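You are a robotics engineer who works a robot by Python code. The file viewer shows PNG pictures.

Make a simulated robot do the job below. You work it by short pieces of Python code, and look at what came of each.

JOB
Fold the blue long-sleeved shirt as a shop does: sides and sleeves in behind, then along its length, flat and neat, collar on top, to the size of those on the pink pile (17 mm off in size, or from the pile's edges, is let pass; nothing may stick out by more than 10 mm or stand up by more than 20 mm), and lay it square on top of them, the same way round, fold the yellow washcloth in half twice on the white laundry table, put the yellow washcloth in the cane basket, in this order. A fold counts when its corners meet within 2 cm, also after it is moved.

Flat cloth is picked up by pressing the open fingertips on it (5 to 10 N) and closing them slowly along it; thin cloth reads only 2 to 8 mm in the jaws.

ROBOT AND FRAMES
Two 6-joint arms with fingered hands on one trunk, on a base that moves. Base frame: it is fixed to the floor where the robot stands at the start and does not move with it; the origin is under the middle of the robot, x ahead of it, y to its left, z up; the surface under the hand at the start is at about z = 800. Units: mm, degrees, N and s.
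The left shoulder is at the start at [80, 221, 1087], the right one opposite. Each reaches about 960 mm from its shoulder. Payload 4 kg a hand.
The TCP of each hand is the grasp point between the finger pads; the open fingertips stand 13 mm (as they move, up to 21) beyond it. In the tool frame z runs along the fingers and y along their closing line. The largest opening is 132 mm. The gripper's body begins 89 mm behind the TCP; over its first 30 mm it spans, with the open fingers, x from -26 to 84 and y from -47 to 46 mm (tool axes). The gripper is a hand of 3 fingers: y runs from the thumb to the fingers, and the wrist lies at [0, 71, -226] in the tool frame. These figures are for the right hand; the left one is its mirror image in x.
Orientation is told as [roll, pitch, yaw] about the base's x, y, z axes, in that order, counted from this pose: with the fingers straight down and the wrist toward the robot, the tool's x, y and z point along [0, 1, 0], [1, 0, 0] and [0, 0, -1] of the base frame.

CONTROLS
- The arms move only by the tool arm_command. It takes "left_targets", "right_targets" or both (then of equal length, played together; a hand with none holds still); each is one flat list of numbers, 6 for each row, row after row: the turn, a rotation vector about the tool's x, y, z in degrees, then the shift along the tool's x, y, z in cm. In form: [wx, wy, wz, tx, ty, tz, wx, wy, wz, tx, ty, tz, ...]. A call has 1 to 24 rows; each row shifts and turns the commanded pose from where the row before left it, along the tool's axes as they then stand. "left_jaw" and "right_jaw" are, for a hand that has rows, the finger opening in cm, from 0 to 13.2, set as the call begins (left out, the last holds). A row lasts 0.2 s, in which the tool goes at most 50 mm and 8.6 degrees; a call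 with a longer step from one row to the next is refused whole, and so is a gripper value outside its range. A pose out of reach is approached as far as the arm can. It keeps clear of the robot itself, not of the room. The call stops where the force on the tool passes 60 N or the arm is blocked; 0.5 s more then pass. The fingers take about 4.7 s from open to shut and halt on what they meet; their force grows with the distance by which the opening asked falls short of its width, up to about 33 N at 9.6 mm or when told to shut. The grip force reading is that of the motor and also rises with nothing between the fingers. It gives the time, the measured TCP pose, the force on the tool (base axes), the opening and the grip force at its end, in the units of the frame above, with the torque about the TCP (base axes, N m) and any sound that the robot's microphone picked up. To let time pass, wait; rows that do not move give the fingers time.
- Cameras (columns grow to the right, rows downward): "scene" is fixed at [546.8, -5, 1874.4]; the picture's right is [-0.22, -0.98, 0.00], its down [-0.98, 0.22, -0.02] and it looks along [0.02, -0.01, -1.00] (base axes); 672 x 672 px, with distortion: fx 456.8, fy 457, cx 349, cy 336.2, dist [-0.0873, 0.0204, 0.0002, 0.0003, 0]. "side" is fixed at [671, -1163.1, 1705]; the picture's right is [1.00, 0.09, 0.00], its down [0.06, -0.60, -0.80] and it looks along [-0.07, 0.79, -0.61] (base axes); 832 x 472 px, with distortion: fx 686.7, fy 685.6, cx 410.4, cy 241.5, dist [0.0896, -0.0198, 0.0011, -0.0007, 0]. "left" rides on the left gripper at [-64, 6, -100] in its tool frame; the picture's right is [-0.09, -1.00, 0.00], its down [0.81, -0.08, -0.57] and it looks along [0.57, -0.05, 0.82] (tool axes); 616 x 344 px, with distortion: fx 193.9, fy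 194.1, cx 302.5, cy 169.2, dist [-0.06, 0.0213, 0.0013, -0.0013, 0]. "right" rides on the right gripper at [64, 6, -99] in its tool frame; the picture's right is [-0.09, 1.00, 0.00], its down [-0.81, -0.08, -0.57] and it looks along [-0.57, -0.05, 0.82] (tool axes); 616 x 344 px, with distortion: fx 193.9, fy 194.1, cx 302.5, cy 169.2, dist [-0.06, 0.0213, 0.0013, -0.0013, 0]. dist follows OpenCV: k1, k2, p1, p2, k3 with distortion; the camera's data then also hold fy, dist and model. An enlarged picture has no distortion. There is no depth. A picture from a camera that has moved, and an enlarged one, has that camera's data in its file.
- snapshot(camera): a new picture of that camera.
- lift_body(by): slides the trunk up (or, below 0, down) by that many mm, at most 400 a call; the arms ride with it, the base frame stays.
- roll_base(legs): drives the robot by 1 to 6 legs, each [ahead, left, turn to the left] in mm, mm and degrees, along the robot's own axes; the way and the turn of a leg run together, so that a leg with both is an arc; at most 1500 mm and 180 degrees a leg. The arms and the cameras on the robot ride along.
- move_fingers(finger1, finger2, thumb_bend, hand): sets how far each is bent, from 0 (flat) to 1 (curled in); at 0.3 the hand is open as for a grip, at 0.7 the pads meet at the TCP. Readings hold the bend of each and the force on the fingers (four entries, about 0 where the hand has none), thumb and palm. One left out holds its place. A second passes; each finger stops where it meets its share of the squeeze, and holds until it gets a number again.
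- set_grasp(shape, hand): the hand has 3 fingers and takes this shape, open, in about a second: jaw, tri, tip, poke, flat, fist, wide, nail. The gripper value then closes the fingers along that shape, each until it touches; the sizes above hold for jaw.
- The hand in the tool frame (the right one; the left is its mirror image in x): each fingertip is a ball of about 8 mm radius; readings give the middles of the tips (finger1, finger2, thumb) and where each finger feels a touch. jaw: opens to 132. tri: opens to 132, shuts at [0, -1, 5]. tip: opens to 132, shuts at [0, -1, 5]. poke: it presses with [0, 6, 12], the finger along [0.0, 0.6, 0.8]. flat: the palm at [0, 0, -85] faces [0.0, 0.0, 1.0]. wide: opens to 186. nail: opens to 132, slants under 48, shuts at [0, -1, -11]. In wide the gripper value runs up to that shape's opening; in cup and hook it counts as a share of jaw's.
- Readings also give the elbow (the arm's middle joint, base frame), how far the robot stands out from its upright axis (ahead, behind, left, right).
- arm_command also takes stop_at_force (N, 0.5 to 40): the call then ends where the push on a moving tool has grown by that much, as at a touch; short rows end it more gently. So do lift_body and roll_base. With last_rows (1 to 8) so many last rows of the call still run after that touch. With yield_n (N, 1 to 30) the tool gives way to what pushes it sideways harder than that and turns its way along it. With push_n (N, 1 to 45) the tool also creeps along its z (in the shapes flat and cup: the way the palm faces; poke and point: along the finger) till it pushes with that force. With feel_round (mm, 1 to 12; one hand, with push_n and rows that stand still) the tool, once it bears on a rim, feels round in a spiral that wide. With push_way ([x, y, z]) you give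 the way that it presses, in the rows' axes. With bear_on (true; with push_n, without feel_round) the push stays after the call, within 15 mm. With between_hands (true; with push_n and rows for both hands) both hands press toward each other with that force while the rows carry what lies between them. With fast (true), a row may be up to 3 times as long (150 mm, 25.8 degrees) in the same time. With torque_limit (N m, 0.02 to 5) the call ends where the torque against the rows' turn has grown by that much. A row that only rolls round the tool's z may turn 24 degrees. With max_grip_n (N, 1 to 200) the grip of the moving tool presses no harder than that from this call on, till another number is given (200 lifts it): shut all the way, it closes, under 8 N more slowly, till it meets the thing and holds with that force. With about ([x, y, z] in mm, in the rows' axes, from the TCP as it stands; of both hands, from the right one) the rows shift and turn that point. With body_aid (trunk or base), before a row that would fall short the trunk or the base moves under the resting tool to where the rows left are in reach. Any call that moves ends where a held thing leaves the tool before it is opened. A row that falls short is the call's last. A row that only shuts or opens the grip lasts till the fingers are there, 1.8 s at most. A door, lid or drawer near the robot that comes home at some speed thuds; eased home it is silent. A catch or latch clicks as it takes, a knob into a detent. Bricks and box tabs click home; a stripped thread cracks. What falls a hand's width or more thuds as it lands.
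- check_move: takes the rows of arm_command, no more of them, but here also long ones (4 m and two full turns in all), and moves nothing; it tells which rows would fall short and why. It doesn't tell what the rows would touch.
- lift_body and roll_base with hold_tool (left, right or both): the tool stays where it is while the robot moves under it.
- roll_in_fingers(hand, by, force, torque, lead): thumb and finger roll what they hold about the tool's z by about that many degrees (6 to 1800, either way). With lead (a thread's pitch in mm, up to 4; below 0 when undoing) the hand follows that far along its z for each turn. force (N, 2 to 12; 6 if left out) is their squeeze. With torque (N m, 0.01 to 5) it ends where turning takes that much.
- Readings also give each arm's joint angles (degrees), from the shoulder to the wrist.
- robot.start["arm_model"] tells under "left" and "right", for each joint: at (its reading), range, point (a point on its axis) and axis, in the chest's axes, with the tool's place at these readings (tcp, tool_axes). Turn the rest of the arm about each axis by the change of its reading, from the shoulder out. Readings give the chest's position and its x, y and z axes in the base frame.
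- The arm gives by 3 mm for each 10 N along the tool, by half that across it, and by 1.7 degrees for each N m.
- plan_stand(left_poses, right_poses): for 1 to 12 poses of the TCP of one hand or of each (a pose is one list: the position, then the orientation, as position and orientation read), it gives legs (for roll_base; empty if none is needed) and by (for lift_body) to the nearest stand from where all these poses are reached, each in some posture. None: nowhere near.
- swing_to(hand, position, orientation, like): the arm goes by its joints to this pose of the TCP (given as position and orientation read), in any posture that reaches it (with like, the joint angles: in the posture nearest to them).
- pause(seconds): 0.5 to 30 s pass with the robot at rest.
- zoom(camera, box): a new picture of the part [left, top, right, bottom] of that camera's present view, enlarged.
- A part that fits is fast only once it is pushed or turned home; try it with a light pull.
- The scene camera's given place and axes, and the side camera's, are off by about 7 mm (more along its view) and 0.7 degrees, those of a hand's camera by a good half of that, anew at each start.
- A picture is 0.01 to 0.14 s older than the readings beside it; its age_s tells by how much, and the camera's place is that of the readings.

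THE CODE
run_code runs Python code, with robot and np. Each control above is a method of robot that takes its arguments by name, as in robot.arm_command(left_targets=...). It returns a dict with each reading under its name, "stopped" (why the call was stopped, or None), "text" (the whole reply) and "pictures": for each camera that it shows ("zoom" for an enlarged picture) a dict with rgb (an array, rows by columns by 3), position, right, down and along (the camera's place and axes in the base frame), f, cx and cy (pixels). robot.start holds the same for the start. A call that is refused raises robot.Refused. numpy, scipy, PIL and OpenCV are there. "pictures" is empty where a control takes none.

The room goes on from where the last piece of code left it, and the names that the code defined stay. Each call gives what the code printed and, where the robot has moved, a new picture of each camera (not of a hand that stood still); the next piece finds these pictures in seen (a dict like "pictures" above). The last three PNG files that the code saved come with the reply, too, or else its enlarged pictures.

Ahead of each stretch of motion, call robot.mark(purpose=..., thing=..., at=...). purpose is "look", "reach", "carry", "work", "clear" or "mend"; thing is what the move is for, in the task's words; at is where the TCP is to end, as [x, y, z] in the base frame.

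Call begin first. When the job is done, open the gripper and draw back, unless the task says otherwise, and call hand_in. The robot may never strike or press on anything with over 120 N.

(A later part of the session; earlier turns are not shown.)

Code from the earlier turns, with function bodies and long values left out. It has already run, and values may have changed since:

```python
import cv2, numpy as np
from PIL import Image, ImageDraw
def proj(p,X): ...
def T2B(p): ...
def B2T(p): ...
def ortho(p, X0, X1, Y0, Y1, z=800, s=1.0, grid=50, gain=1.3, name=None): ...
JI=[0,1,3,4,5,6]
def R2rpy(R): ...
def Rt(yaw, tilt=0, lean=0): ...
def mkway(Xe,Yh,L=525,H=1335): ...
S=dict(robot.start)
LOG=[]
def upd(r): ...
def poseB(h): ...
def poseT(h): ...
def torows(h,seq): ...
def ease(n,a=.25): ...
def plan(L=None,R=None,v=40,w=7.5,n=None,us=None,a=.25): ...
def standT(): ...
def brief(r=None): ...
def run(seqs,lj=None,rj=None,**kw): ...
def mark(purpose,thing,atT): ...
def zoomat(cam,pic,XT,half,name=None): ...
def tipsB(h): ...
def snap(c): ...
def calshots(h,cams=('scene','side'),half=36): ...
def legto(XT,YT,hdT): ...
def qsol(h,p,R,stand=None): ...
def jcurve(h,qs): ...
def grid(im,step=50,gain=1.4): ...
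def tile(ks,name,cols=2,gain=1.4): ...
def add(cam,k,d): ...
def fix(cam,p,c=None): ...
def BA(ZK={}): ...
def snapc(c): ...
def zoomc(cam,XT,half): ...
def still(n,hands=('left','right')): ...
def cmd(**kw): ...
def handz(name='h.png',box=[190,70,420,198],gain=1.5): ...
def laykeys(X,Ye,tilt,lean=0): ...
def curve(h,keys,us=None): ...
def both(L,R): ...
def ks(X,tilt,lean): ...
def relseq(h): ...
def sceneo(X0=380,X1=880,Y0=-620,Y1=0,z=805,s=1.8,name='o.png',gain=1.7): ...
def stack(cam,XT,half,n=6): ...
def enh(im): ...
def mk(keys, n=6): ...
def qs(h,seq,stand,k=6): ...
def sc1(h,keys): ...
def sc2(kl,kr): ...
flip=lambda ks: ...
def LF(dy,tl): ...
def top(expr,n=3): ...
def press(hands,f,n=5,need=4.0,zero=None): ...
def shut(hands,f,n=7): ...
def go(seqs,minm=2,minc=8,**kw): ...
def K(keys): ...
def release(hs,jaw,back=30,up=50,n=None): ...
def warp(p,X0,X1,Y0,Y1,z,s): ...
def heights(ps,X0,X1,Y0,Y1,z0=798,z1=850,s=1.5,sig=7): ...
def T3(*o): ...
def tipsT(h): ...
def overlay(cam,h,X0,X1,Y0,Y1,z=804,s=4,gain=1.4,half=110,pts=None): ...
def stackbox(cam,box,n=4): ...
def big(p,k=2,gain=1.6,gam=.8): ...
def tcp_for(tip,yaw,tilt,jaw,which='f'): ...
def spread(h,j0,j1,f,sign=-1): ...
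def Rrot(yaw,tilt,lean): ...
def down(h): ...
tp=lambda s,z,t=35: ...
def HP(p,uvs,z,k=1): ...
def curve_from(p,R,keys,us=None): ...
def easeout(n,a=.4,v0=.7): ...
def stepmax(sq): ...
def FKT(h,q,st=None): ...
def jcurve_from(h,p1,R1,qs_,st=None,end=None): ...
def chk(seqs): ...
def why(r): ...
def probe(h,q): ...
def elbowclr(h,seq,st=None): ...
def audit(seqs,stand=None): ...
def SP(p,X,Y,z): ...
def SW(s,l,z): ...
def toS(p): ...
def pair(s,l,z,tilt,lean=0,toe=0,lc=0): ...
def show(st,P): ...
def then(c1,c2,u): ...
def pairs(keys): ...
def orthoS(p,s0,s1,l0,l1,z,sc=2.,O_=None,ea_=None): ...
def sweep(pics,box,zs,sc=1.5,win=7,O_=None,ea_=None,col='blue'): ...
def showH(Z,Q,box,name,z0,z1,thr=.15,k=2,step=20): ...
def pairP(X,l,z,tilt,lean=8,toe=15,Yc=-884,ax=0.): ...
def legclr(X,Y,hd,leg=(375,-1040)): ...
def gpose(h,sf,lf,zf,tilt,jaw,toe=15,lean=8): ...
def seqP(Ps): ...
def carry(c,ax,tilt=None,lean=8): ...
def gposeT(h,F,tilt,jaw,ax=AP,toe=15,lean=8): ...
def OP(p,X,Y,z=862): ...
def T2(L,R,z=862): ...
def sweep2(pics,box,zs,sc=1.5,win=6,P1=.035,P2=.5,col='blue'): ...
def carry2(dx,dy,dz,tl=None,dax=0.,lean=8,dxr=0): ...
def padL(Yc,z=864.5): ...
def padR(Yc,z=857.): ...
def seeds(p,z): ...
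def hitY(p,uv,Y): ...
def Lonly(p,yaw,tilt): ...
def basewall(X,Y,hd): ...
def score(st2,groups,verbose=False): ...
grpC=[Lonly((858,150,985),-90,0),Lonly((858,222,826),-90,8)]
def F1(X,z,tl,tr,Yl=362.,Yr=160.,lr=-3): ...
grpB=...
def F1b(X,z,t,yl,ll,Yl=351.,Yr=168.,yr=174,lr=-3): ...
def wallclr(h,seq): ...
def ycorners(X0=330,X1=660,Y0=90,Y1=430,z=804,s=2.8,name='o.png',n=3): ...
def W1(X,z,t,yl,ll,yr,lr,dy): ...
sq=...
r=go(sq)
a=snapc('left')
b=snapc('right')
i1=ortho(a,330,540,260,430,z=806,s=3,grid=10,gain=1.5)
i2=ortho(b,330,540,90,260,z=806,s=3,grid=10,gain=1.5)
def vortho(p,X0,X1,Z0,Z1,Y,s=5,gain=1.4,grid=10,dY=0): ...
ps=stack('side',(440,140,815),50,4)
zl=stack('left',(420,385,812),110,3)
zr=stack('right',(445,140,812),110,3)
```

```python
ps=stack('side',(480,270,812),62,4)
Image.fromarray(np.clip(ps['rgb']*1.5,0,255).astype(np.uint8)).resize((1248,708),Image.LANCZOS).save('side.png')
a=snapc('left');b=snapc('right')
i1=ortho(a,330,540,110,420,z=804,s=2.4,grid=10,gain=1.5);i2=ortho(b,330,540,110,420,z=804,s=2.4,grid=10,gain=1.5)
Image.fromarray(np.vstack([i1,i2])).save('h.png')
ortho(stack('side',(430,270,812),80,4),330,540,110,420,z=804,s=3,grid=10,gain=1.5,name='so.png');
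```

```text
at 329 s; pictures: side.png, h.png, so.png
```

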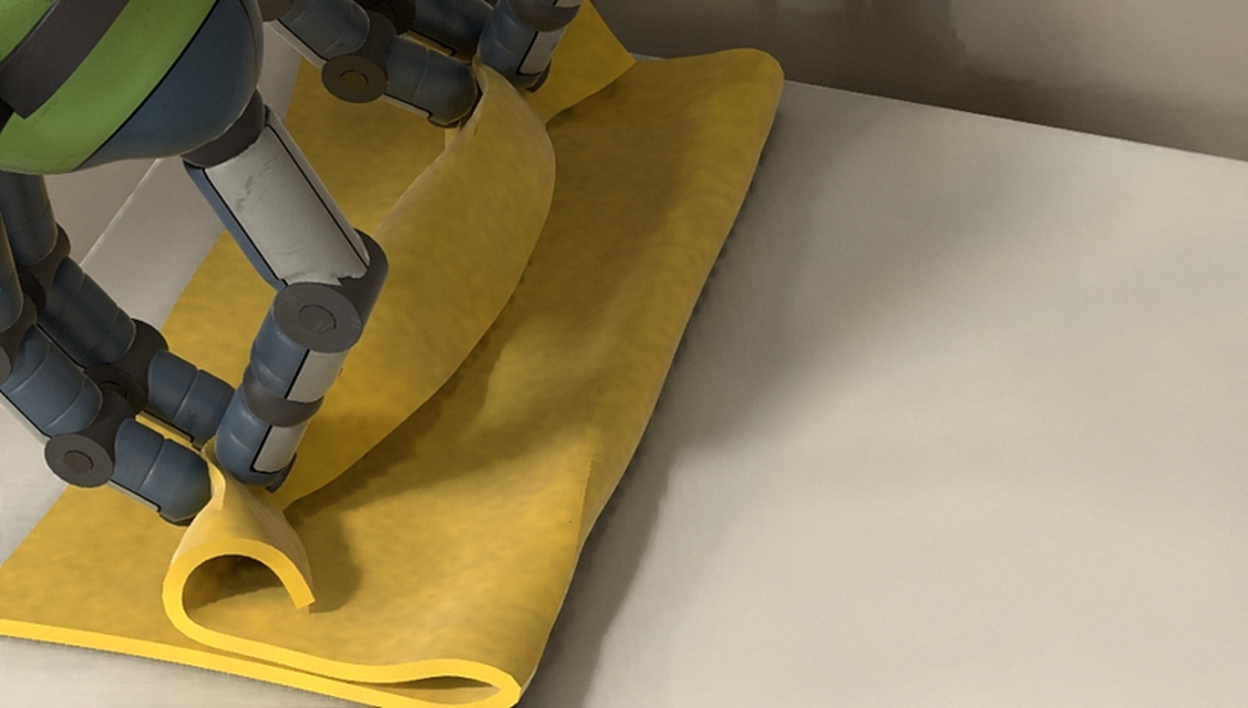

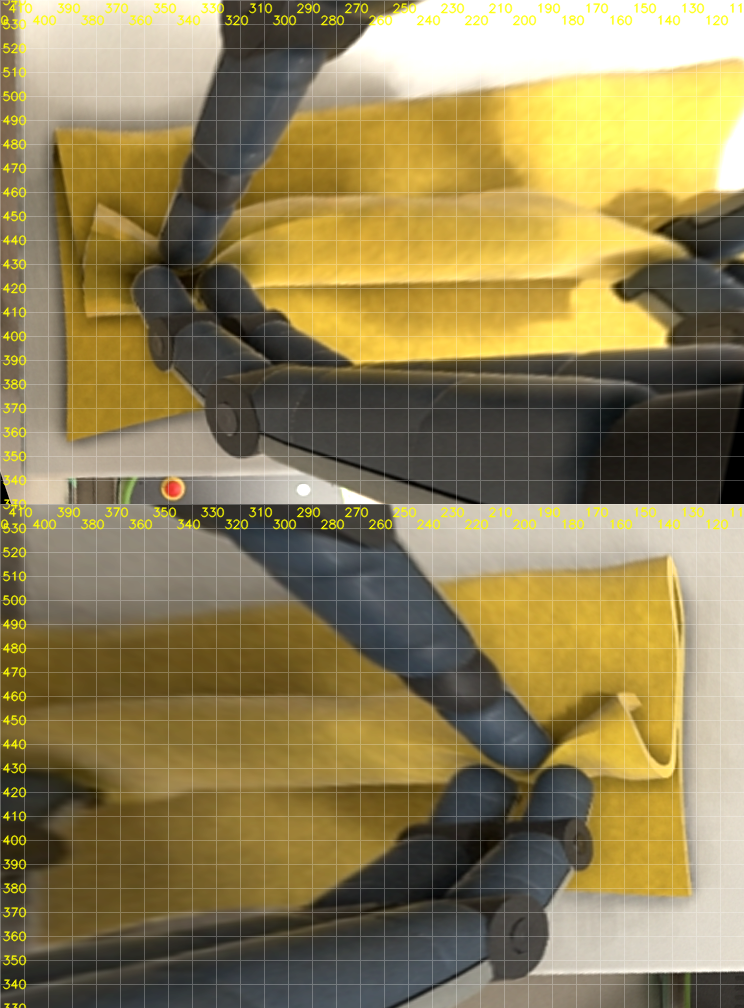

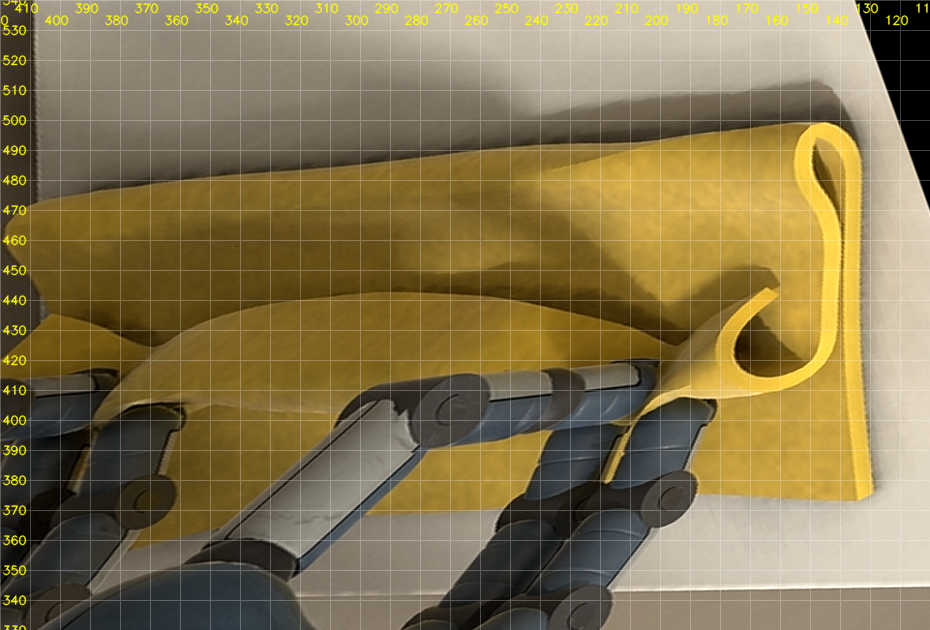

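```python
p0=fix('scene',robot.start['pictures']['scene']) if 'pictures' in robot.start else None
ortho(p0,330,680,90,430,z=804,s=2.6,grid=10,gain=1.6,name='o0.png');
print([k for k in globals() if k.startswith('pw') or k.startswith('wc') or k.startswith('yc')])
```

```text
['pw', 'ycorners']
at 329 s; pictures: o0.png
```

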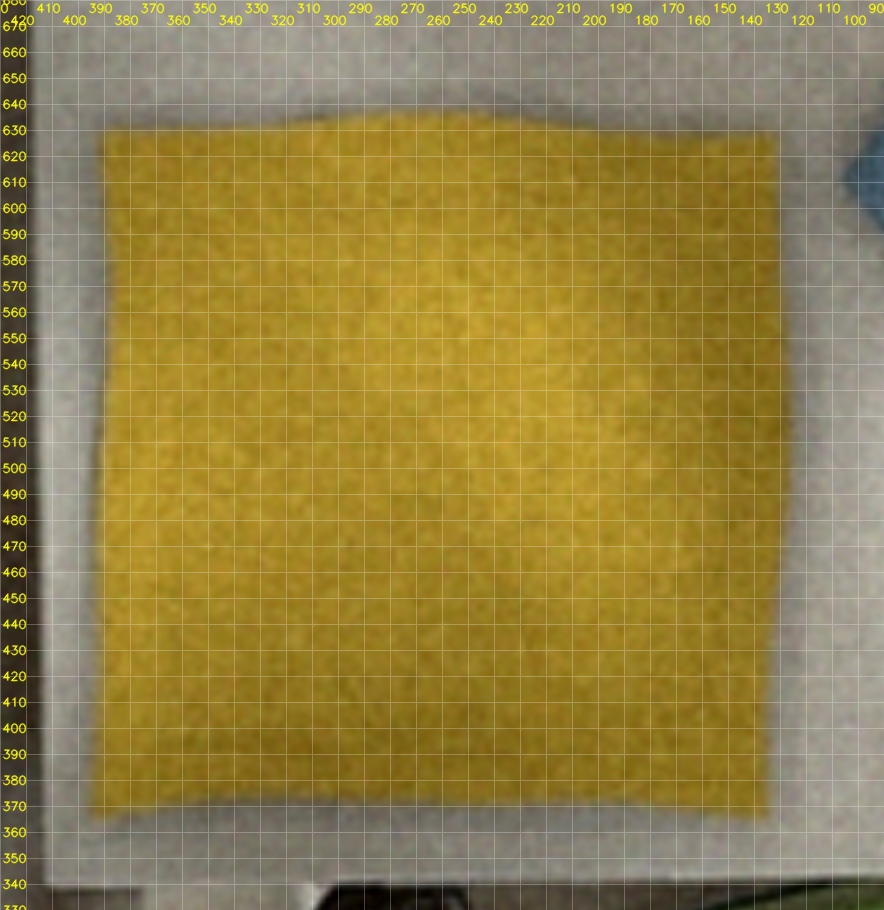

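```python
sq=plan(L=[(np.array([424,347.5,842.]),Rt(188.5,-12,-13)),(np.array([436,349,843.]),Rt(188,-12,-13))],v=8)
print(len(sq['left']),wallclr('left',sq['left']))
mark('work','yellow washcloth',[436,349,843])
r=go(sq);why(r)
pw=ycorners(320,560,90,430,z=804,s=2.6,name='o.png')
ps=stack('side',(470,270,815),66,3)
Image.fromarray(np.clip(ps['rgb']*1.5,0,255).astype(np.uint8)).resize((1040,590),Image.LANCZOS).save('side.png')
a=snapc('left');b=snapc('right')
i1=ortho(a,330,540,260,430,z=804,s=3,grid=10,gain=1.5);i2=ortho(b,330,540,90,260,z=804,s=3,grid=10,gain=1.5)
Image.fromarray(np.hstack([i1,i2])).save('h.png')
```

```text
5 wall: arm 68 cam 31 knuckle 67
rows 5 left m30(sing@4) clr 37
   elbow-column {'left': 127}
left t 331.2 [437.1 348.7 842.8] rpy [ -12.8   11.7 -172. ] F [-1.2 -1.5  2. ] w 0.0 g 12.6 q [  -5.  -21.   99.  -39.  -34. -146.]
right t 331.2 [415.6 175.7 835.5] rpy [  -8.9   12.2 -178. ] F [0.8 0.3 0.3] w 0.0 g 13.2 q [ -55.   -4.   83.  -49.  -47. -101.]
!! stops so far: 1
at 331 s; pictures: scene, left, side, o.png, side.png, h.png
```

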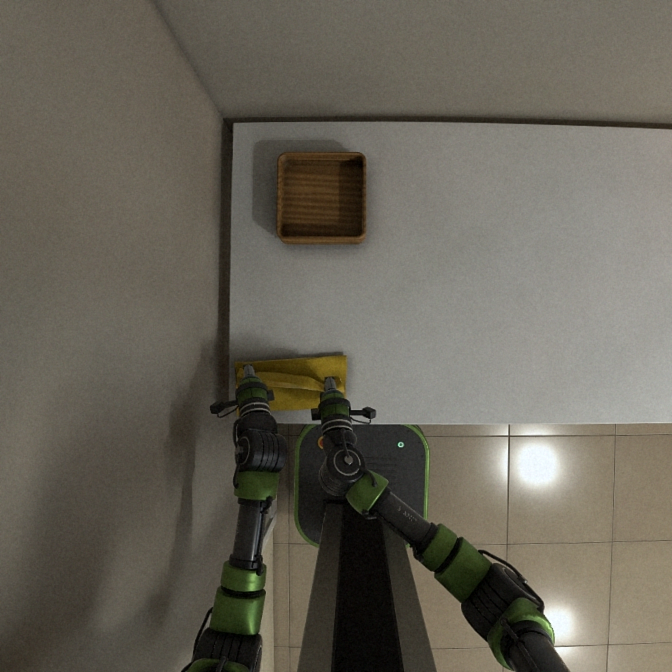

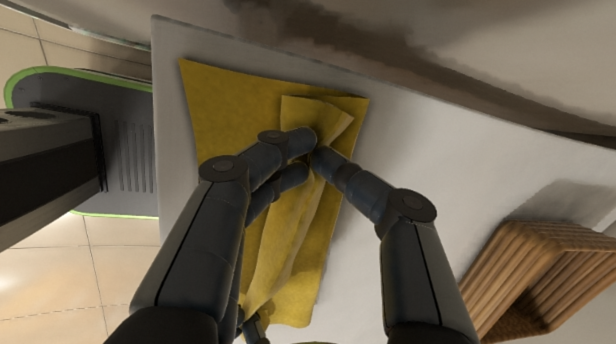

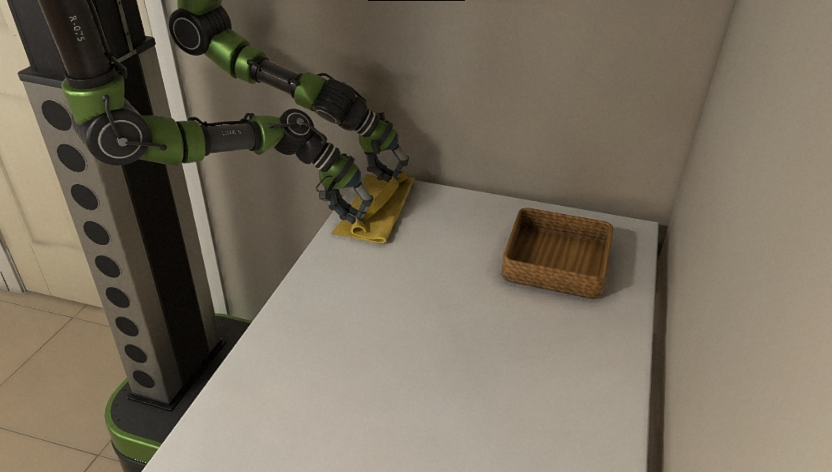

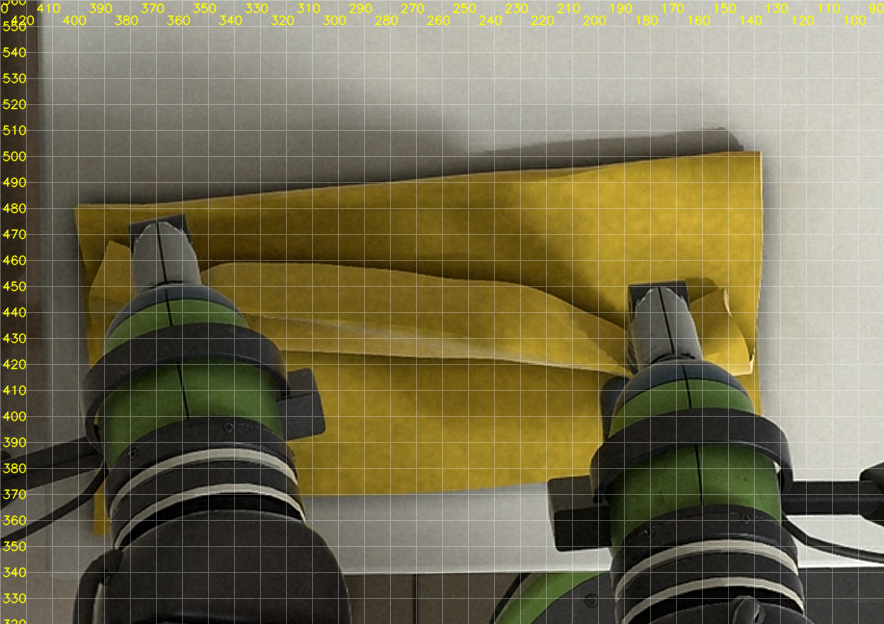

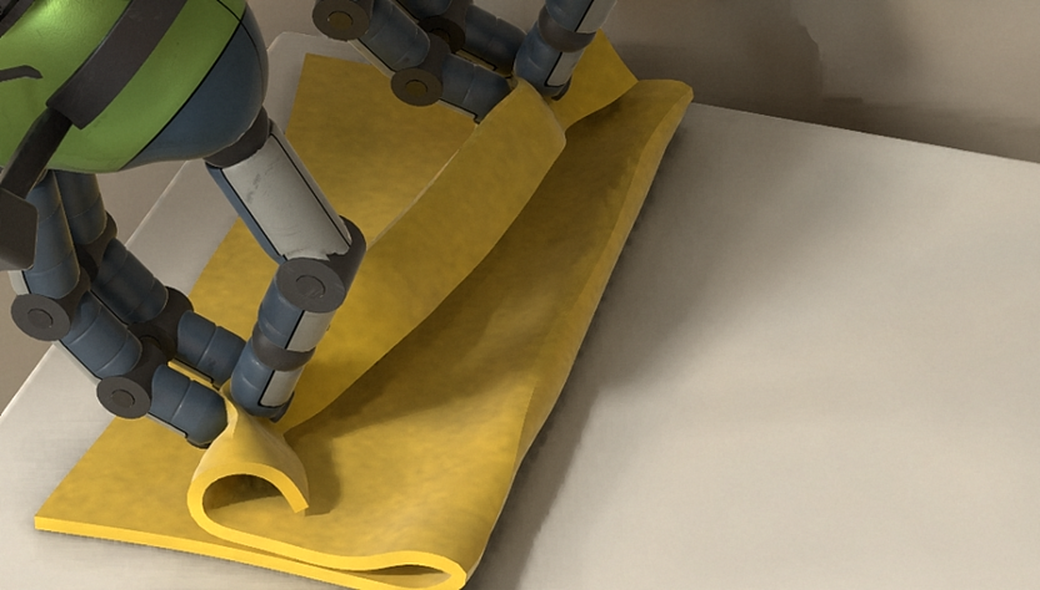

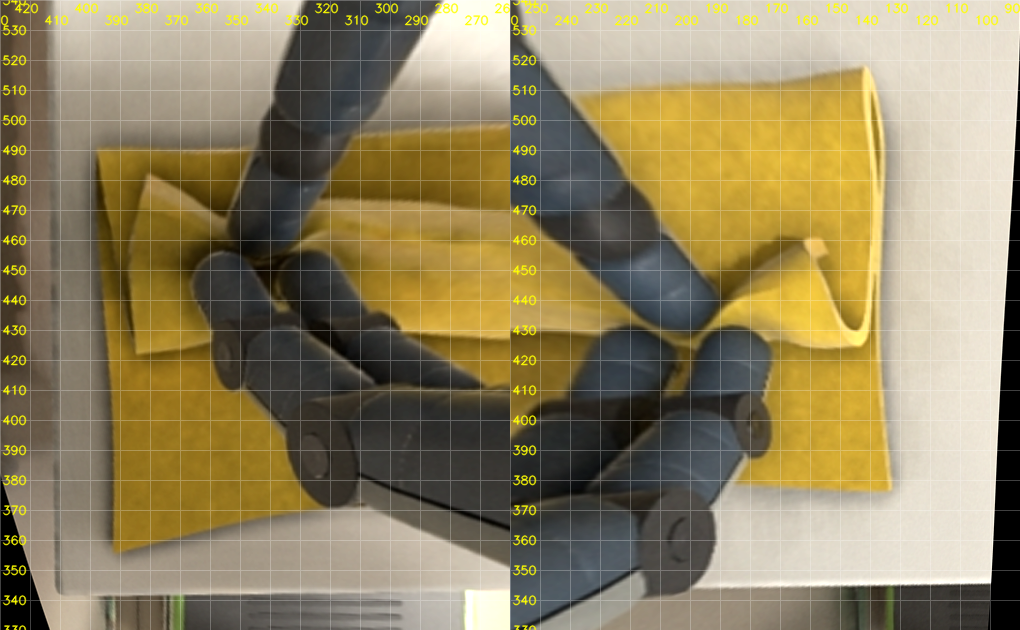

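```python
A=np.array
Lk=[(A([432,349,833.]),Rt(188.5,-6,-13)),(A([415,349,829.]),Rt(189,-2,-13)),(A([356,347,829.]),Rt(192,0,-13)),(A([340,343,868.]),Rt(193,0,-13))]
Rk=[(A([413,176,831.]),Rt(182,-6,-9)),(A([402,175.5,828.]),Rt(182,-2,-9)),(A([364,174,828.]),Rt(182,0,-9)),(A([352,171,868.]),Rt(182,0,-9))]
us=[.24,.42,.80,1.]
cl=curve('left',Lk,us);cr=curve('right',Rk,us)
t=np.arange(1,21)/20.; t=np.interp(t,[0,.85,.9,.95,1],[0,.88,.945,.985,1])
sq={'left':cl(t),'right':cr(t)}
for (p,R),(p2,R2) in zip(sq['left'],sq['right']): print(p.round(1),p2.round(1))
audit(sq);print(wallclr('left',sq['left']));qs('left',sq['left'],standT(),3);qs('right',sq['right'],standT(),3);chk(sq);
```

```text
[436.8 348.8 840.2] [415.4 175.9 834.5]
[436.  348.9 837.9] [415.  176.  833.5]
[434.7 349.  835.8] [414.4 176.  832.5]
[433.1 349.  834. ] [413.6 176.  831.6]
[431.1 349.  832.4] [412.5 176.  830.6]
[427.2 349.  830.9] [410.  175.9 829.5]
[421.7 349.  829.6] [406.4 175.7 828.5]
[415.7 349.  829. ] [402.4 175.5 828. ]
[409.1 349.  829. ] [398.2 175.4 828. ]
[401.1 348.8 829. ] [393.1 175.2 828. ]
[392.2 348.6 829. ] [387.5 175.  828. ]
[382.9 348.4 829. ] [381.7 174.9 828. ]
[373.9 348.  829. ] [375.9 174.7 828. ]
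[365.6 347.6 829. ] [370.5 174.4 828. ]
[358.6 347.2 829. ] [365.8 174.1 828. ]
[353.2 346.7 830.2] [362.  173.8 829.2]
[348.5 345.8 837.7] [358.6 173.1 836.9]
[343.4 344.4 853.2] [354.8 172.  852.8]
[340.8 343.4 864. ] [352.7 171.3 863.9]
[340. 343. 868.] [352. 171. 868.]
rows 20 left m26(axis@19) right m44(sing@0) clr 40
   elbow-column {'left': 124, 'right': 181}
wall: arm 60 cam 28 knuckle 63
    [-5, -20, 98, -37, -34, -147]    [-4, -19, 97, -33, -38, -152]    [-4, -19, 97, -30, -41, -155]    [-4, -21, 99, -29, -42, -155]    [-5, -24, 101, -31, -43, -152]    [-6, -27, 103, -32, -45, -149]    [-8, -30, 111, -31, -50, -150]
    [-54, -4, 83, -47, -47, -103]    [-52, -3, 83, -40, -48, -108]    [-51, -2, 83, -36, -49, -112]    [-52, -3, 84, -34, -51, -112]    [-54, -5, 85, -34, -52, -111]    [-56, -6, 87, -33, -54, -110]    [-57, -8, 95, -32, -59, -113]
every row is in reach
left fingertips at the last pose, as now bent (base frame): [[407.0, 270.0, 864.0], [405.0, 246.0, 861.0], [421.0, 258.0, 864.0]]
right fingertips at the last pose, as now bent (base frame): [[376.0, 76.0, 861.0], [381.0, 99.0, 865.0], [393.0, 85.0, 864.0]]
at 331 s; pictures: scene, side
```

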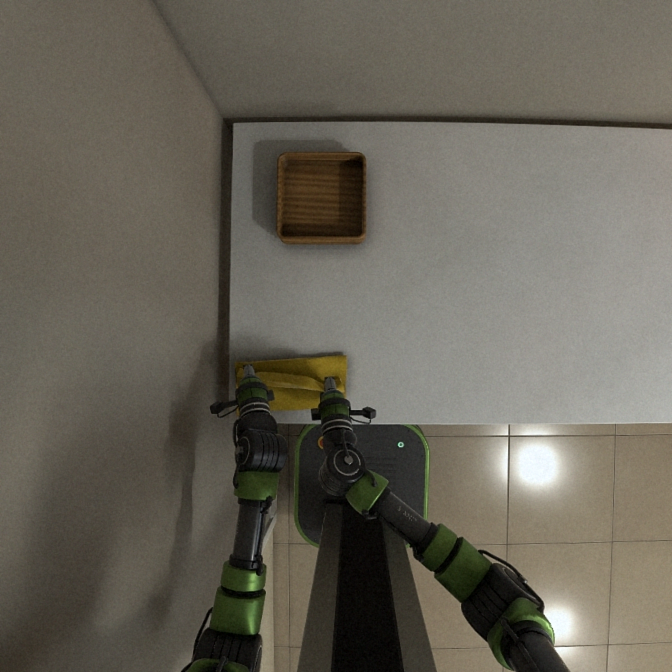

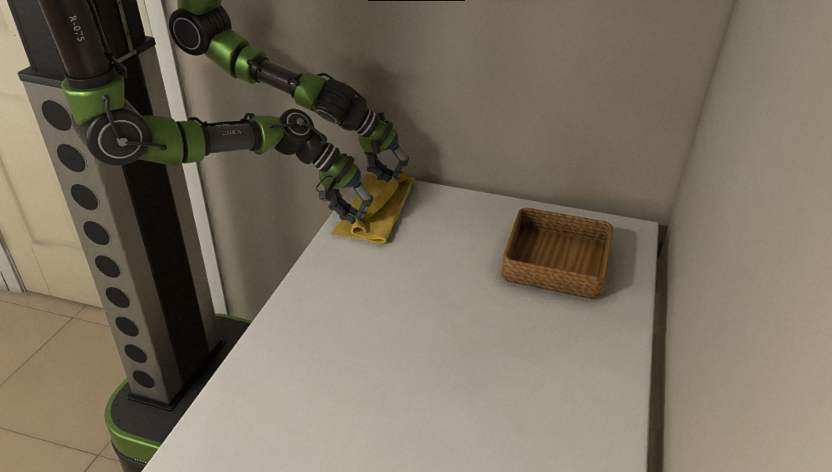

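```python
mark('work','yellow washcloth',[340,343,868])
s1={h:s[:5] for h,s in sq.items()};s2={h:s[5:] for h,s in sq.items()}
r=go(s1,lj=36,rj=36);why(r)
if min(S['left_gripper_width'],S['right_gripper_width'])>18:
    r=go(s2);why(r)
pw=ycorners(320,560,90,430,z=806,s=2.6,name='o.png')
ps=stack('side',(440,260,815),75,3)
Image.fromarray(np.clip(ps['rgb']*1.5,0,255).astype(np.uint8)).resize((1040,590),Image.LANCZOS).save('side.png')
a=snapc('left');b=snapc('right')
i1=ortho(a,330,540,260,430,z=806,s=3,grid=10,gain=1.5);i2=ortho(b,330,540,90,260,z=806,s=3,grid=10,gain=1.5)
Image.fromarray(np.hstack([i1,i2])).save('h.png')
```

```text
rows 5 left m31(sing@0) right m44(sing@0) clr 46
   elbow-column {'left': 128, 'right': 181}
left t 333.4 [430.3 349.6 832.4] rpy [ -13.     5.7 -171.6] F [-1.  -0.4  1.6] w 36.8 g 0.3 q [  -4.  -19.   97.  -32.  -38. -153.]
right t 333.4 [412.2 177.2 829.8] rpy [  -9.     5.3 -178. ] F [ 0.2 -1.2  0.6] w 35.8 g 0.0 q [ -52.   -2.   82.  -38.  -48. -110.]
!! stops so far: 1
rows 15 left m26(axis@14) right m46(sing@0) clr 40
   elbow-column {'left': 124, 'right': 181}
left t 337.2 [340.2 342.8 867.7] rpy [ -13.1    0.2 -166.7] F [-0.3 -0.3  1.4] w 36.8 g 0.0 q [  -8.  -30.  112.  -32.  -51. -149.]
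right t 337.2 [351.7 170.4 868. ] rpy [  -9.     0.2 -178. ] F [ 0.3 -1.   0.3] w 35.8 g 0.0 q [ -57.   -8.   96.  -32.  -60. -113.]
!! stops so far: 1
at 337 s; pictures: scene, right, left, side, o.png, side.png, h.png
```

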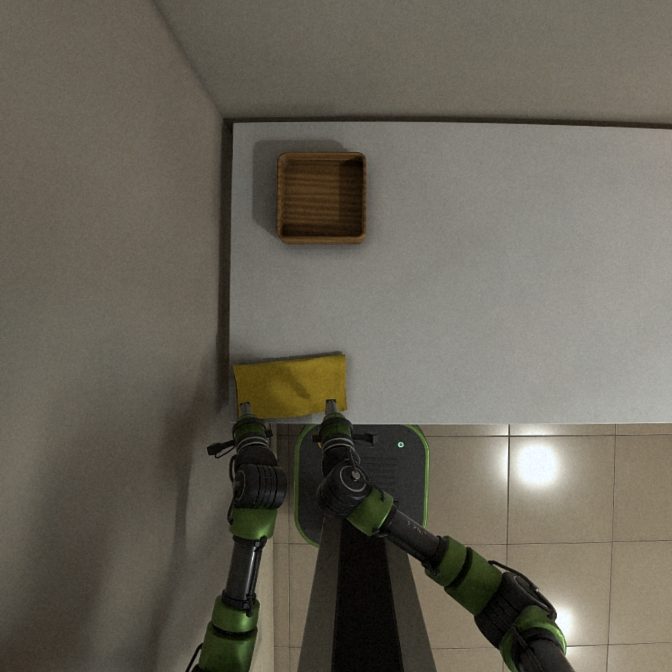

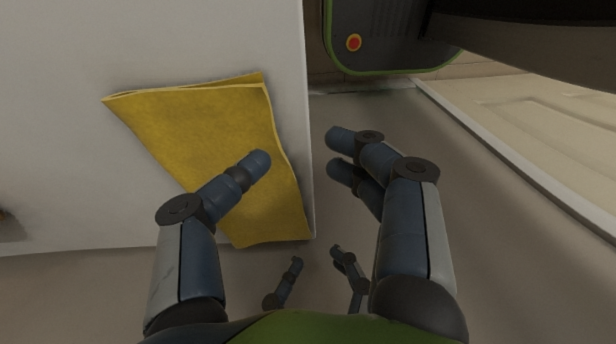

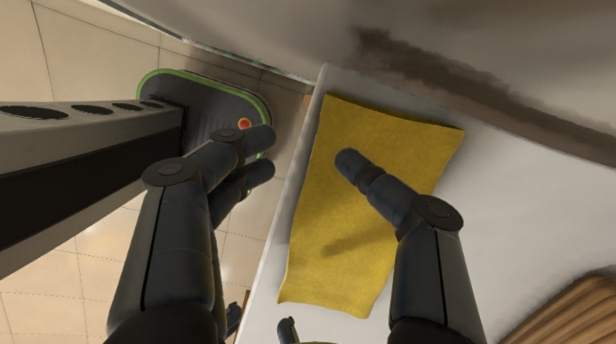

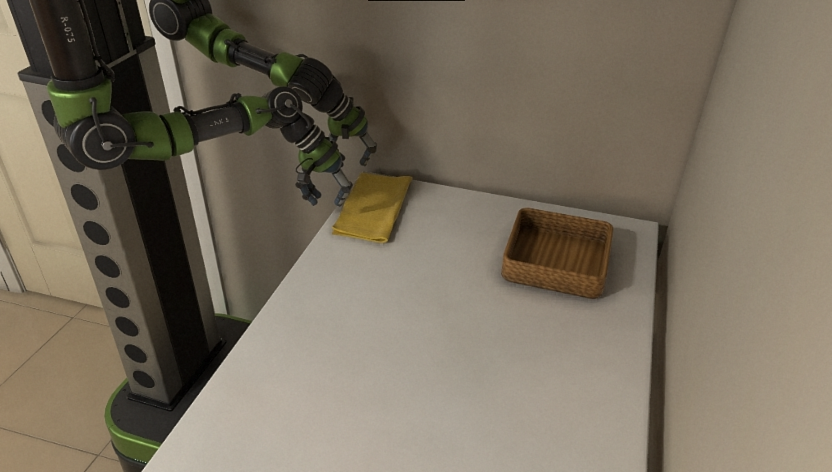

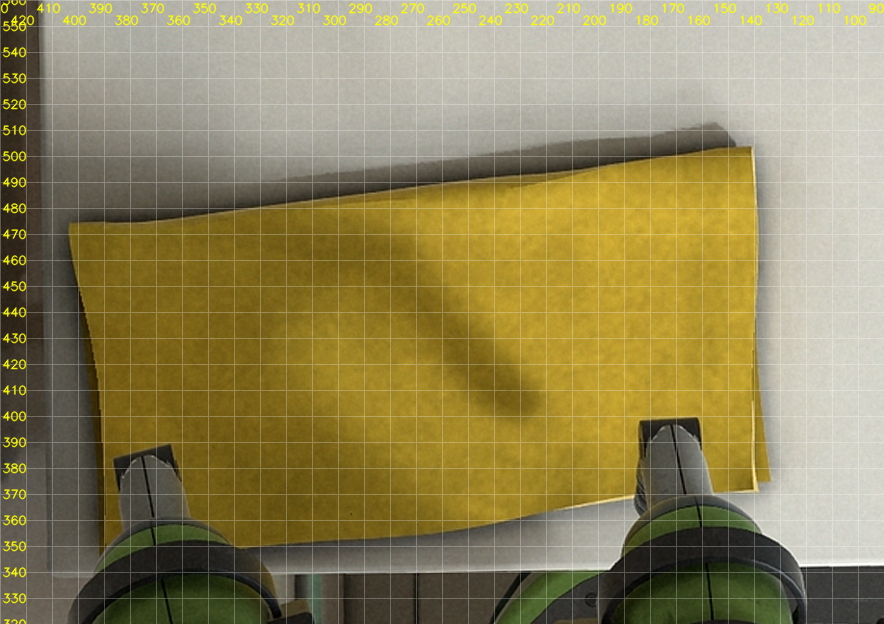

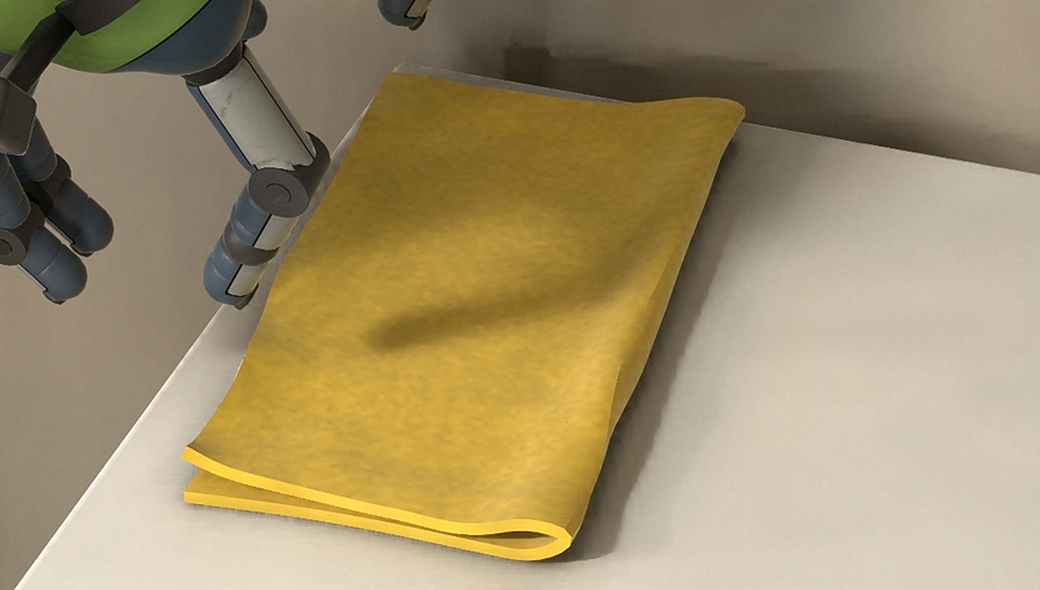

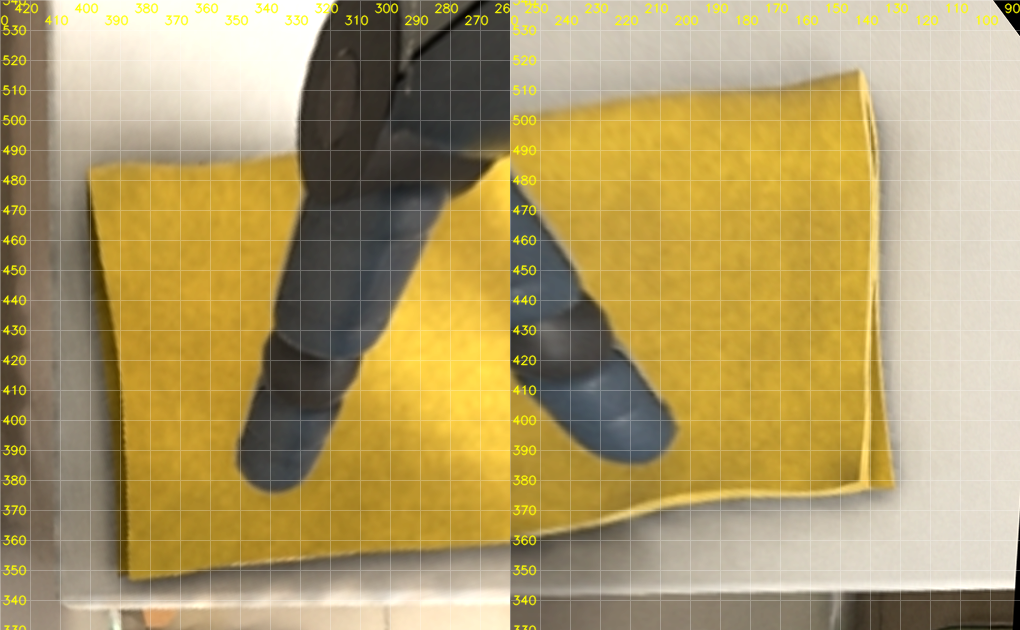

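```python
for g in (grpB,grpC):
    for P in g: print({h:(P[h][0].round(),R2rpy(P[h][1]).round()) for h in P})
print(S['left_joint angles'],S['right_joint angles'],JI)
```

```text
{'left': (array([428., 360., 820.]), array([  0.,   0., -90.]))}
{'left': (array([428., 260., 915.]), array([  0.,   3., -90.]))}
{'left': (array([428., 175., 835.]), array([  0.,  15., -90.]))}
{'left': (array([428., 100., 840.]), array([  0.,   0., -90.]))}
{'left': (array([428., 235., 822.]), array([  0., -22., -90.]))}
{'left': (array([470., 200., 960.]), array([  0.,  -6., -90.]))}
{'left': (array([858., 150., 985.]), array([  0.,   0., -90.]))}
{'left': (array([858., 222., 826.]), array([  0.,  -8., -90.]))}
[-8.4, -30.1, 0.0, 111.8, -31.6, -50.7, -149.0] [-57.1, -8.3, 0.0, 96.1, -31.9, -60.0, -112.8] [0, 1, 3, 4, 5, 6]
at 337 s; pictures: none, as the robot has not moved
```

```python
def H1(h,p,yaw,tilt,lean=0): return {h:(np.array(p,float),Rt(yaw,tilt,lean))}
def gB(h,yw=-86): return [H1(h,[412,358,822],yw,0),H1(h,[412,355,870],yw,0),H1(h,[420,260,920],yw,-3),H1(h,[430,180,840],yw,-15),H1(h,[437,105,835],yw,0),H1(h,[437,100,875],yw,0),H1(h,[428,240,822],yw,22),H1(h,[450,220,960],yw,6)]
def gC(h): return [H1(h,[858,150,985],-90,0),H1(h,[858,222,826],-90,8),H1(h,[858,222,960],-90,0)]
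st=standT()
for h in('right','left'):
    for cz in(1518,1450,1400,1350):
        s_=(st[0],st[1],st[2],cz);print(h,cz,round(score(s_,gB(h))),round(score(s_,gC(h))))
score(st,gB('right'),True);print();score(st,gB('left'),True)
```

```text
right 1518 6 -62
right 1450 22 -51
right 1400 19 -44
right 1350 12 -39
left 1518 -1 -62
left 1450 -5 -50
left 1400 -11 -44
left 1350 0 -39
   right [412. 358. 822.] m6 wall34 elb191 [-54.  32.  34.  40. -41. 114.]
   right [412. 355. 870.] m23 wall37 elb171 [-54.  26.  53.  33. -51. 125.]
   right [420. 260. 920.] m48 wall138 elb134 [-45.  11.  83.  35. -67. 124.]
   right [430. 180. 840.] m52 wall242 elb122 [-30.   3.  75.  57. -62.  95.]
   right [437. 105. 835.] m46 wall287 elb117 [-27.   1.  81.  39. -69. 103.]
   right [437. 100. 875.] m40 wall292 elb111 [-27.  -0.  89.  38. -75. 107.]
   right [428. 240. 822.] m16 wall109 elb178 [-51.  26.  46.  14. -60. 131.]
   right [450. 220. 960.] m35 wall160 elb150 [-42.  14.  87.  27. -80. 128.]

   left [412. 358. 822.] m28 wall34 elb78 [ -3.  -9.  89. -40. -87. -78.]
   left [412. 355. 870.] m21 wall37 elb71 [ -3. -10.  99. -40. -94. -83.]
   left [420. 260. 920.] m3 wall83 elb92 [ -21.   -6.  102.  -42. -112.  -75.]
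   left [430. 180. 840.] m2 wall83 elb135 [ -36.    8.   69.  -42. -113.  -53.]
   left [437. 105. 835.] m7 wall83 elb138 [ -38.   10.   71.  -30. -108.  -49.]
   left [437. 100. 875.] m1 wall83 elb134 [ -39.    9.   79.  -31. -114.  -53.]
   left [428. 240. 822.] m29 wall82 elb85 [ -8.  -7.  89. -18. -86. -76.]
   left [450. 220. 960.] m-1 wall83 elb110 [ -20.   -1.  105.  -34. -116.  -78.]
at 337 s; pictures: none, as the robot has not moved
```

```python
res=[]
gb=gB('left');gc=gC('left')
for hd in(-10,0,10,20,30):
  for X in range(60,341,20):
    for Y in range(-200,101,20):
        if legclr(X,Y,hd,(375,361))<35 or basewall(X,Y,hd)<30 or X-66*np.cos(np.radians(hd))+110*abs(np.sin(np.radians(hd)))>285: continue
        for cz in(1518,1480,1440,1400,1360):
            s_=(X,Y,hd,cz);c=score(s_,gc)
            if c<3: continue
            b=score(s_,gb);res.append((min(b,c),b,c,s_))
res.sort(key=lambda x:-x[0])
for r_ in res[:25]: print(np.round(r_[:3]),r_[3])
print(len(res))
```

```text
[3. 3. 8.] (200, -200, 10, 1360)
[3. 3. 7.] (280, -200, 30, 1360)
[3. 3. 8.] (240, -200, 20, 1360)
[3. 3. 9.] (220, -200, 10, 1360)
[3. 3. 9.] (160, -180, 0, 1360)
[3. 3. 9.] (260, -200, 20, 1360)
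[2. 2. 9.] (280, -180, 30, 1360)
[ 2.  2. 10.] (200, -180, 10, 1360)
[ 1.  1. 10.] (240, -180, 20, 1360)
[1. 1. 8.] (260, -180, 20, 1360)
[0. 0. 3.] (280, -140, 30, 1400)
[-0. -0. 10.] (160, -160, 0, 1360)
[-0. -0.  7.] (320, -60, -10, 1518)
[-0. -0. 11.] (260, -120, 0, 1518)
[-0. -0.  9.] (260, -140, 20, 1400)
[-0. -0.  6.] (240, -40, -10, 1480)
[-0. -0. 14.] (280, -120, -10, 1518)
[-0. -0.  9.] (280, -120, -10, 1480)
[-0. -0.  5.] (280, -120, -10, 1440)
[-0. -0.  7.] (260, -120, 0, 1440)
[-1. -1.  8.] (220, -180, -10, 1400)
[-1. -1.  5.] (280, -100, 30, 1400)
[-1. -1.  4.] (240, -140, 20, 1400)
[-1. -1.  9.] (120, -140, -10, 1360)
[-1. -1. 13.] (280, -100, 0, 1518)
904
at 337 s; pictures: none, as the robot has not moved
```

```python
C2=np.array([427.4,265.]);U2=np.array([.1106,-.9939]);V2=np.array([.9939,.1106]);YW2=276.35
def F2(a,b,z,t=0,l=0,yw=None): return (np.r_[C2+a*U2+b*V2,z],Rt(YW2 if yw is None else yw,t,l))
def AB(p): d=np.array(p)[...,:2]-C2;return np.stack([d@U2,d@V2],-1).round(1)
st=standT()
for k in [(-94,-3,821,0,0),(-68,-3,848,0,2),(-42,-3,872,-3,6),(0,-3,882,-8,10),(35,-3,868,-16,12),(55,-3,846,-20,12),(60,-3,838,-10,10),(125,-3,836,0,6),(140,-3,875,3,8)]:
    P=F2(*k);print(k,P[0].round(),qsol('left',*P,st).round())
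for p,y,l in(([340,-170,990],182,0),([360,-200,990],175,0),([380,-200,1000],170,0),([350,-150,980],182,-5)):
    P={'left':F2(140,-3,875,3,8),'right':(np.array(p,float),Rt(y,0,l))};show(st,P)
    P={'left':F2(55,-3,846,-20,12),'right':(np.array(p,float),Rt(y,0,l))};show(st,P)
```

```text
(-94, -3, 821, 0, 0) [414. 358. 821.] [ -3.  -8.  88. -39. -88. -77.]
(-68, -3, 848, 0, 2) [417. 332. 848.] [ -7.  -9.  94. -39. -94. -74.]
(-42, -3, 872, -3, 6) [420. 306. 872.] [-15. -10.  98. -42. -99. -69.]
(0, -3, 882, -8, 10) [424. 265. 882.] [ -26.   -8.   96.  -46. -105.  -60.]
(35, -3, 868, -16, 12) [428. 230. 868.] [ -35.   -2.   85.  -51. -111.  -52.]
(55, -3, 846, -20, 12) [431. 210. 846.] [ -39.    3.   74.  -51. -112.  -46.]
(60, -3, 838, -10, 10) [431. 205. 838.] [ -35.   -0.   80.  -44. -107.  -48.]
(125, -3, 836, 0, 6) [438. 140. 836.] [ -36.    4.   78.  -33. -106.  -47.]
(140, -3, 875, 3, 8) [440. 126. 875.] [ -37.    2.   87.  -33. -109.  -48.]
[[-37, 2, 87, -33, -109, -48], [11, -33, 135, 10, -63, 165]] m6 clr145 elb [201, 77]
[[-39, 3, 74, -51, -112, -46], [11, -33, 135, 10, -63, 165]] m3 clr151 elb [202, 77]
[[-37, 2, 87, -33, -109, -48], [16, -28, 132, 8, -65, 167]] m6 clr169 elb [201, 70]
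[[-39, 3, 74, -51, -112, -46], [16, -28, 132, 8, -65, 167]] m3 clr177 elb [202, 70]
[[-37, 2, 87, -33, -109, -48], [13, -25, 132, 3, -67, 176]] m6 clr166 elb [201, 86]
[[-39, 3, 74, -51, -112, -46], [13, -25, 132, 3, -67, 176]] m3 clr175 elb [202, 86]
[[-37, 2, 87, -33, -109, -48], [11, -31, 132, 14, -63, 167]] m6 clr133 elb [201, 81]
[[-39, 3, 74, -51, -112, -46], [11, -31, 132, 14, -63, 167]] m3 clr134 elb [202, 81]
at 337 s; pictures: none, as the robot has not moved
```

```python
for q in ([0,-14,104,-10,-58,-113],[0,-16,108,-5,-60,-113],[5,-12,104,-10,-58,-113],[-5,-14,104,-10,-58,-113]):
    PR=FKT('right',q);print(PR[0].round(),R2rpy(PR[1]).round())
    for k in((140,-3,875,3,8),(55,-3,846,-17,13)): show(st,{'left':F2(*k),'right':PR})
qR=[0,-14,104,-10,-58,-113]
Lk=[(A([372,338,884.]),Rt(228,0,-6)),(A([408,352,870.]),Rt(270,0,0)),F2(-94,-3,842)]
sq=plan(L=Lk,R=jcurve('right',[qR]),v=40,w=7.5)
audit(sq);print(wallclr('left',sq['left']),min(p[2] for p,R in sq['right']));qs('left',sq['left'],st,3);qs('right',sq['right'],st,3);chk(sq);
```

```text
[476. -94. 893.] [-25. -15. 127.]
[[-37, 2, 87, -33, -109, -48], [0, -14, 104, -10, -58, -113]] m6 clr101 elb [201, 143]
[[-38, 1, 77, -49, -110, -46], [0, -14, 104, -10, -58, -113]] m5 clr121 elb [197, 143]
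[465. -75. 912.] [-29. -19. 128.]
[[-37, 2, 87, -33, -109, -48], [0, -16, 108, -5, -60, -113]] m6 clr103 elb [201, 135]
[[-38, 1, 77, -49, -110, -46], [0, -16, 108, -5, -60, -113]] m5 clr112 elb [197, 135]
[ 500. -128.  906.] [-27. -14. 123.]
[[-37, 2, 87, -33, -109, -48], [5, -12, 104, -10, -58, -113]] m6 clr127 elb [201, 149]
[[-38, 1, 77, -49, -110, -46], [5, -12, 104, -10, -58, -113]] m5 clr150 elb [197, 149]
[471. -61. 893.] [-25. -15. 132.]
[[-37, 2, 87, -33, -109, -48], [-5, -14, 104, -10, -58, -113]] m6 clr76 elb [201, 146]
[[-38, 1, 77, -49, -110, -46], [-5, -14, 104, -10, -58, -113]] m5 clr93 elb [197, 146]
rows 16 left m23(wrist@13) right m43(elb@15) clr 42
   elbow-column {'left': 131, 'right': 143}
wall: arm 34 cam 34 knuckle 12 868.0639414121837
    [-9, -30, 112, -32, -51, -148]    [-9, -27, 112, -35, -60, -135]    [-8, -21, 110, -38, -72, -119]    [-7, -16, 106, -40, -83, -102]    [-4, -12, 100, -40, -91, -86]    [-3, -9, 92, -39, -91, -79]
    [-56, -8, 96, -32, -60, -113]    [-47, -9, 97, -28, -59, -113]    [-33, -11, 99, -23, -59, -113]    [-19, -12, 101, -17, -58, -113]    [-5, -13, 103, -12, -58, -113]    [0, -14, 104, -10, -58, -113]
every row is in reach
left fingertips at the last pose, as now bent (base frame): [[470.0, 229.0, 837.0], [494.0, 226.0, 837.0], [488.0, 280.0, 838.0]]
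right fingertips at the last pose, as now bent (base frame): [[424.0, -179.0, 889.0], [445.0, -172.0, 899.0], [455.0, -222.0, 881.0]]
at 337 s; pictures: scene, side
```

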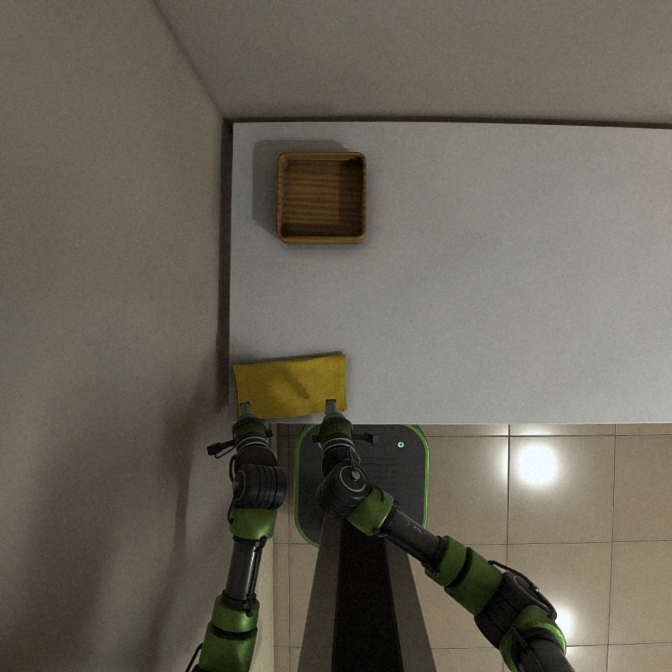

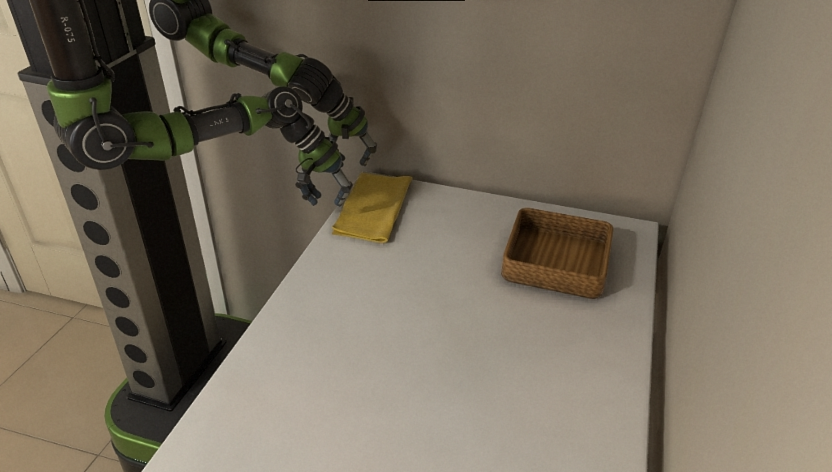

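```python
mark('reach','yellow washcloth',F2(-94,-3,821)[0])
r=go(sq);why(r)
print(tipsT('left').round(1))
a=stack('left',(415,370,808),120,2)
i1=ortho(a,335,500,300,450,z=808,s=5,grid=10,gain=1.5,name='h.png')
pw=ycorners(320,560,90,450,z=806,s=2.6,name='o.png')
```

```text
rows 16 left m23(wrist@13) right m43(elb@15) clr 42
   elbow-column {'left': 131, 'right': 143}
left t 340.9 [414.4 357.4 842.2] rpy [  0.1   0.  -83.9] F [1.  0.  1.2] w 36.8 g 0.0 q [ -2.  -9.  93. -39. -91. -79.]
right t 340.9 [477.6 -93.6 891.7] rpy [-25.3 -15.2 127.5] F [ 0.4 -0.  -0.1] w 35.8 g 0.1 q [   0.  -14.  104.  -10.  -58. -113.]
!! stops so far: 1
[[405.6 330.7 837.4]
 [429.3 332.6 836.9]
 [411.9 384.4 837.8]]
at 341 s; pictures: scene, right, left, side, h.png, o.png
```

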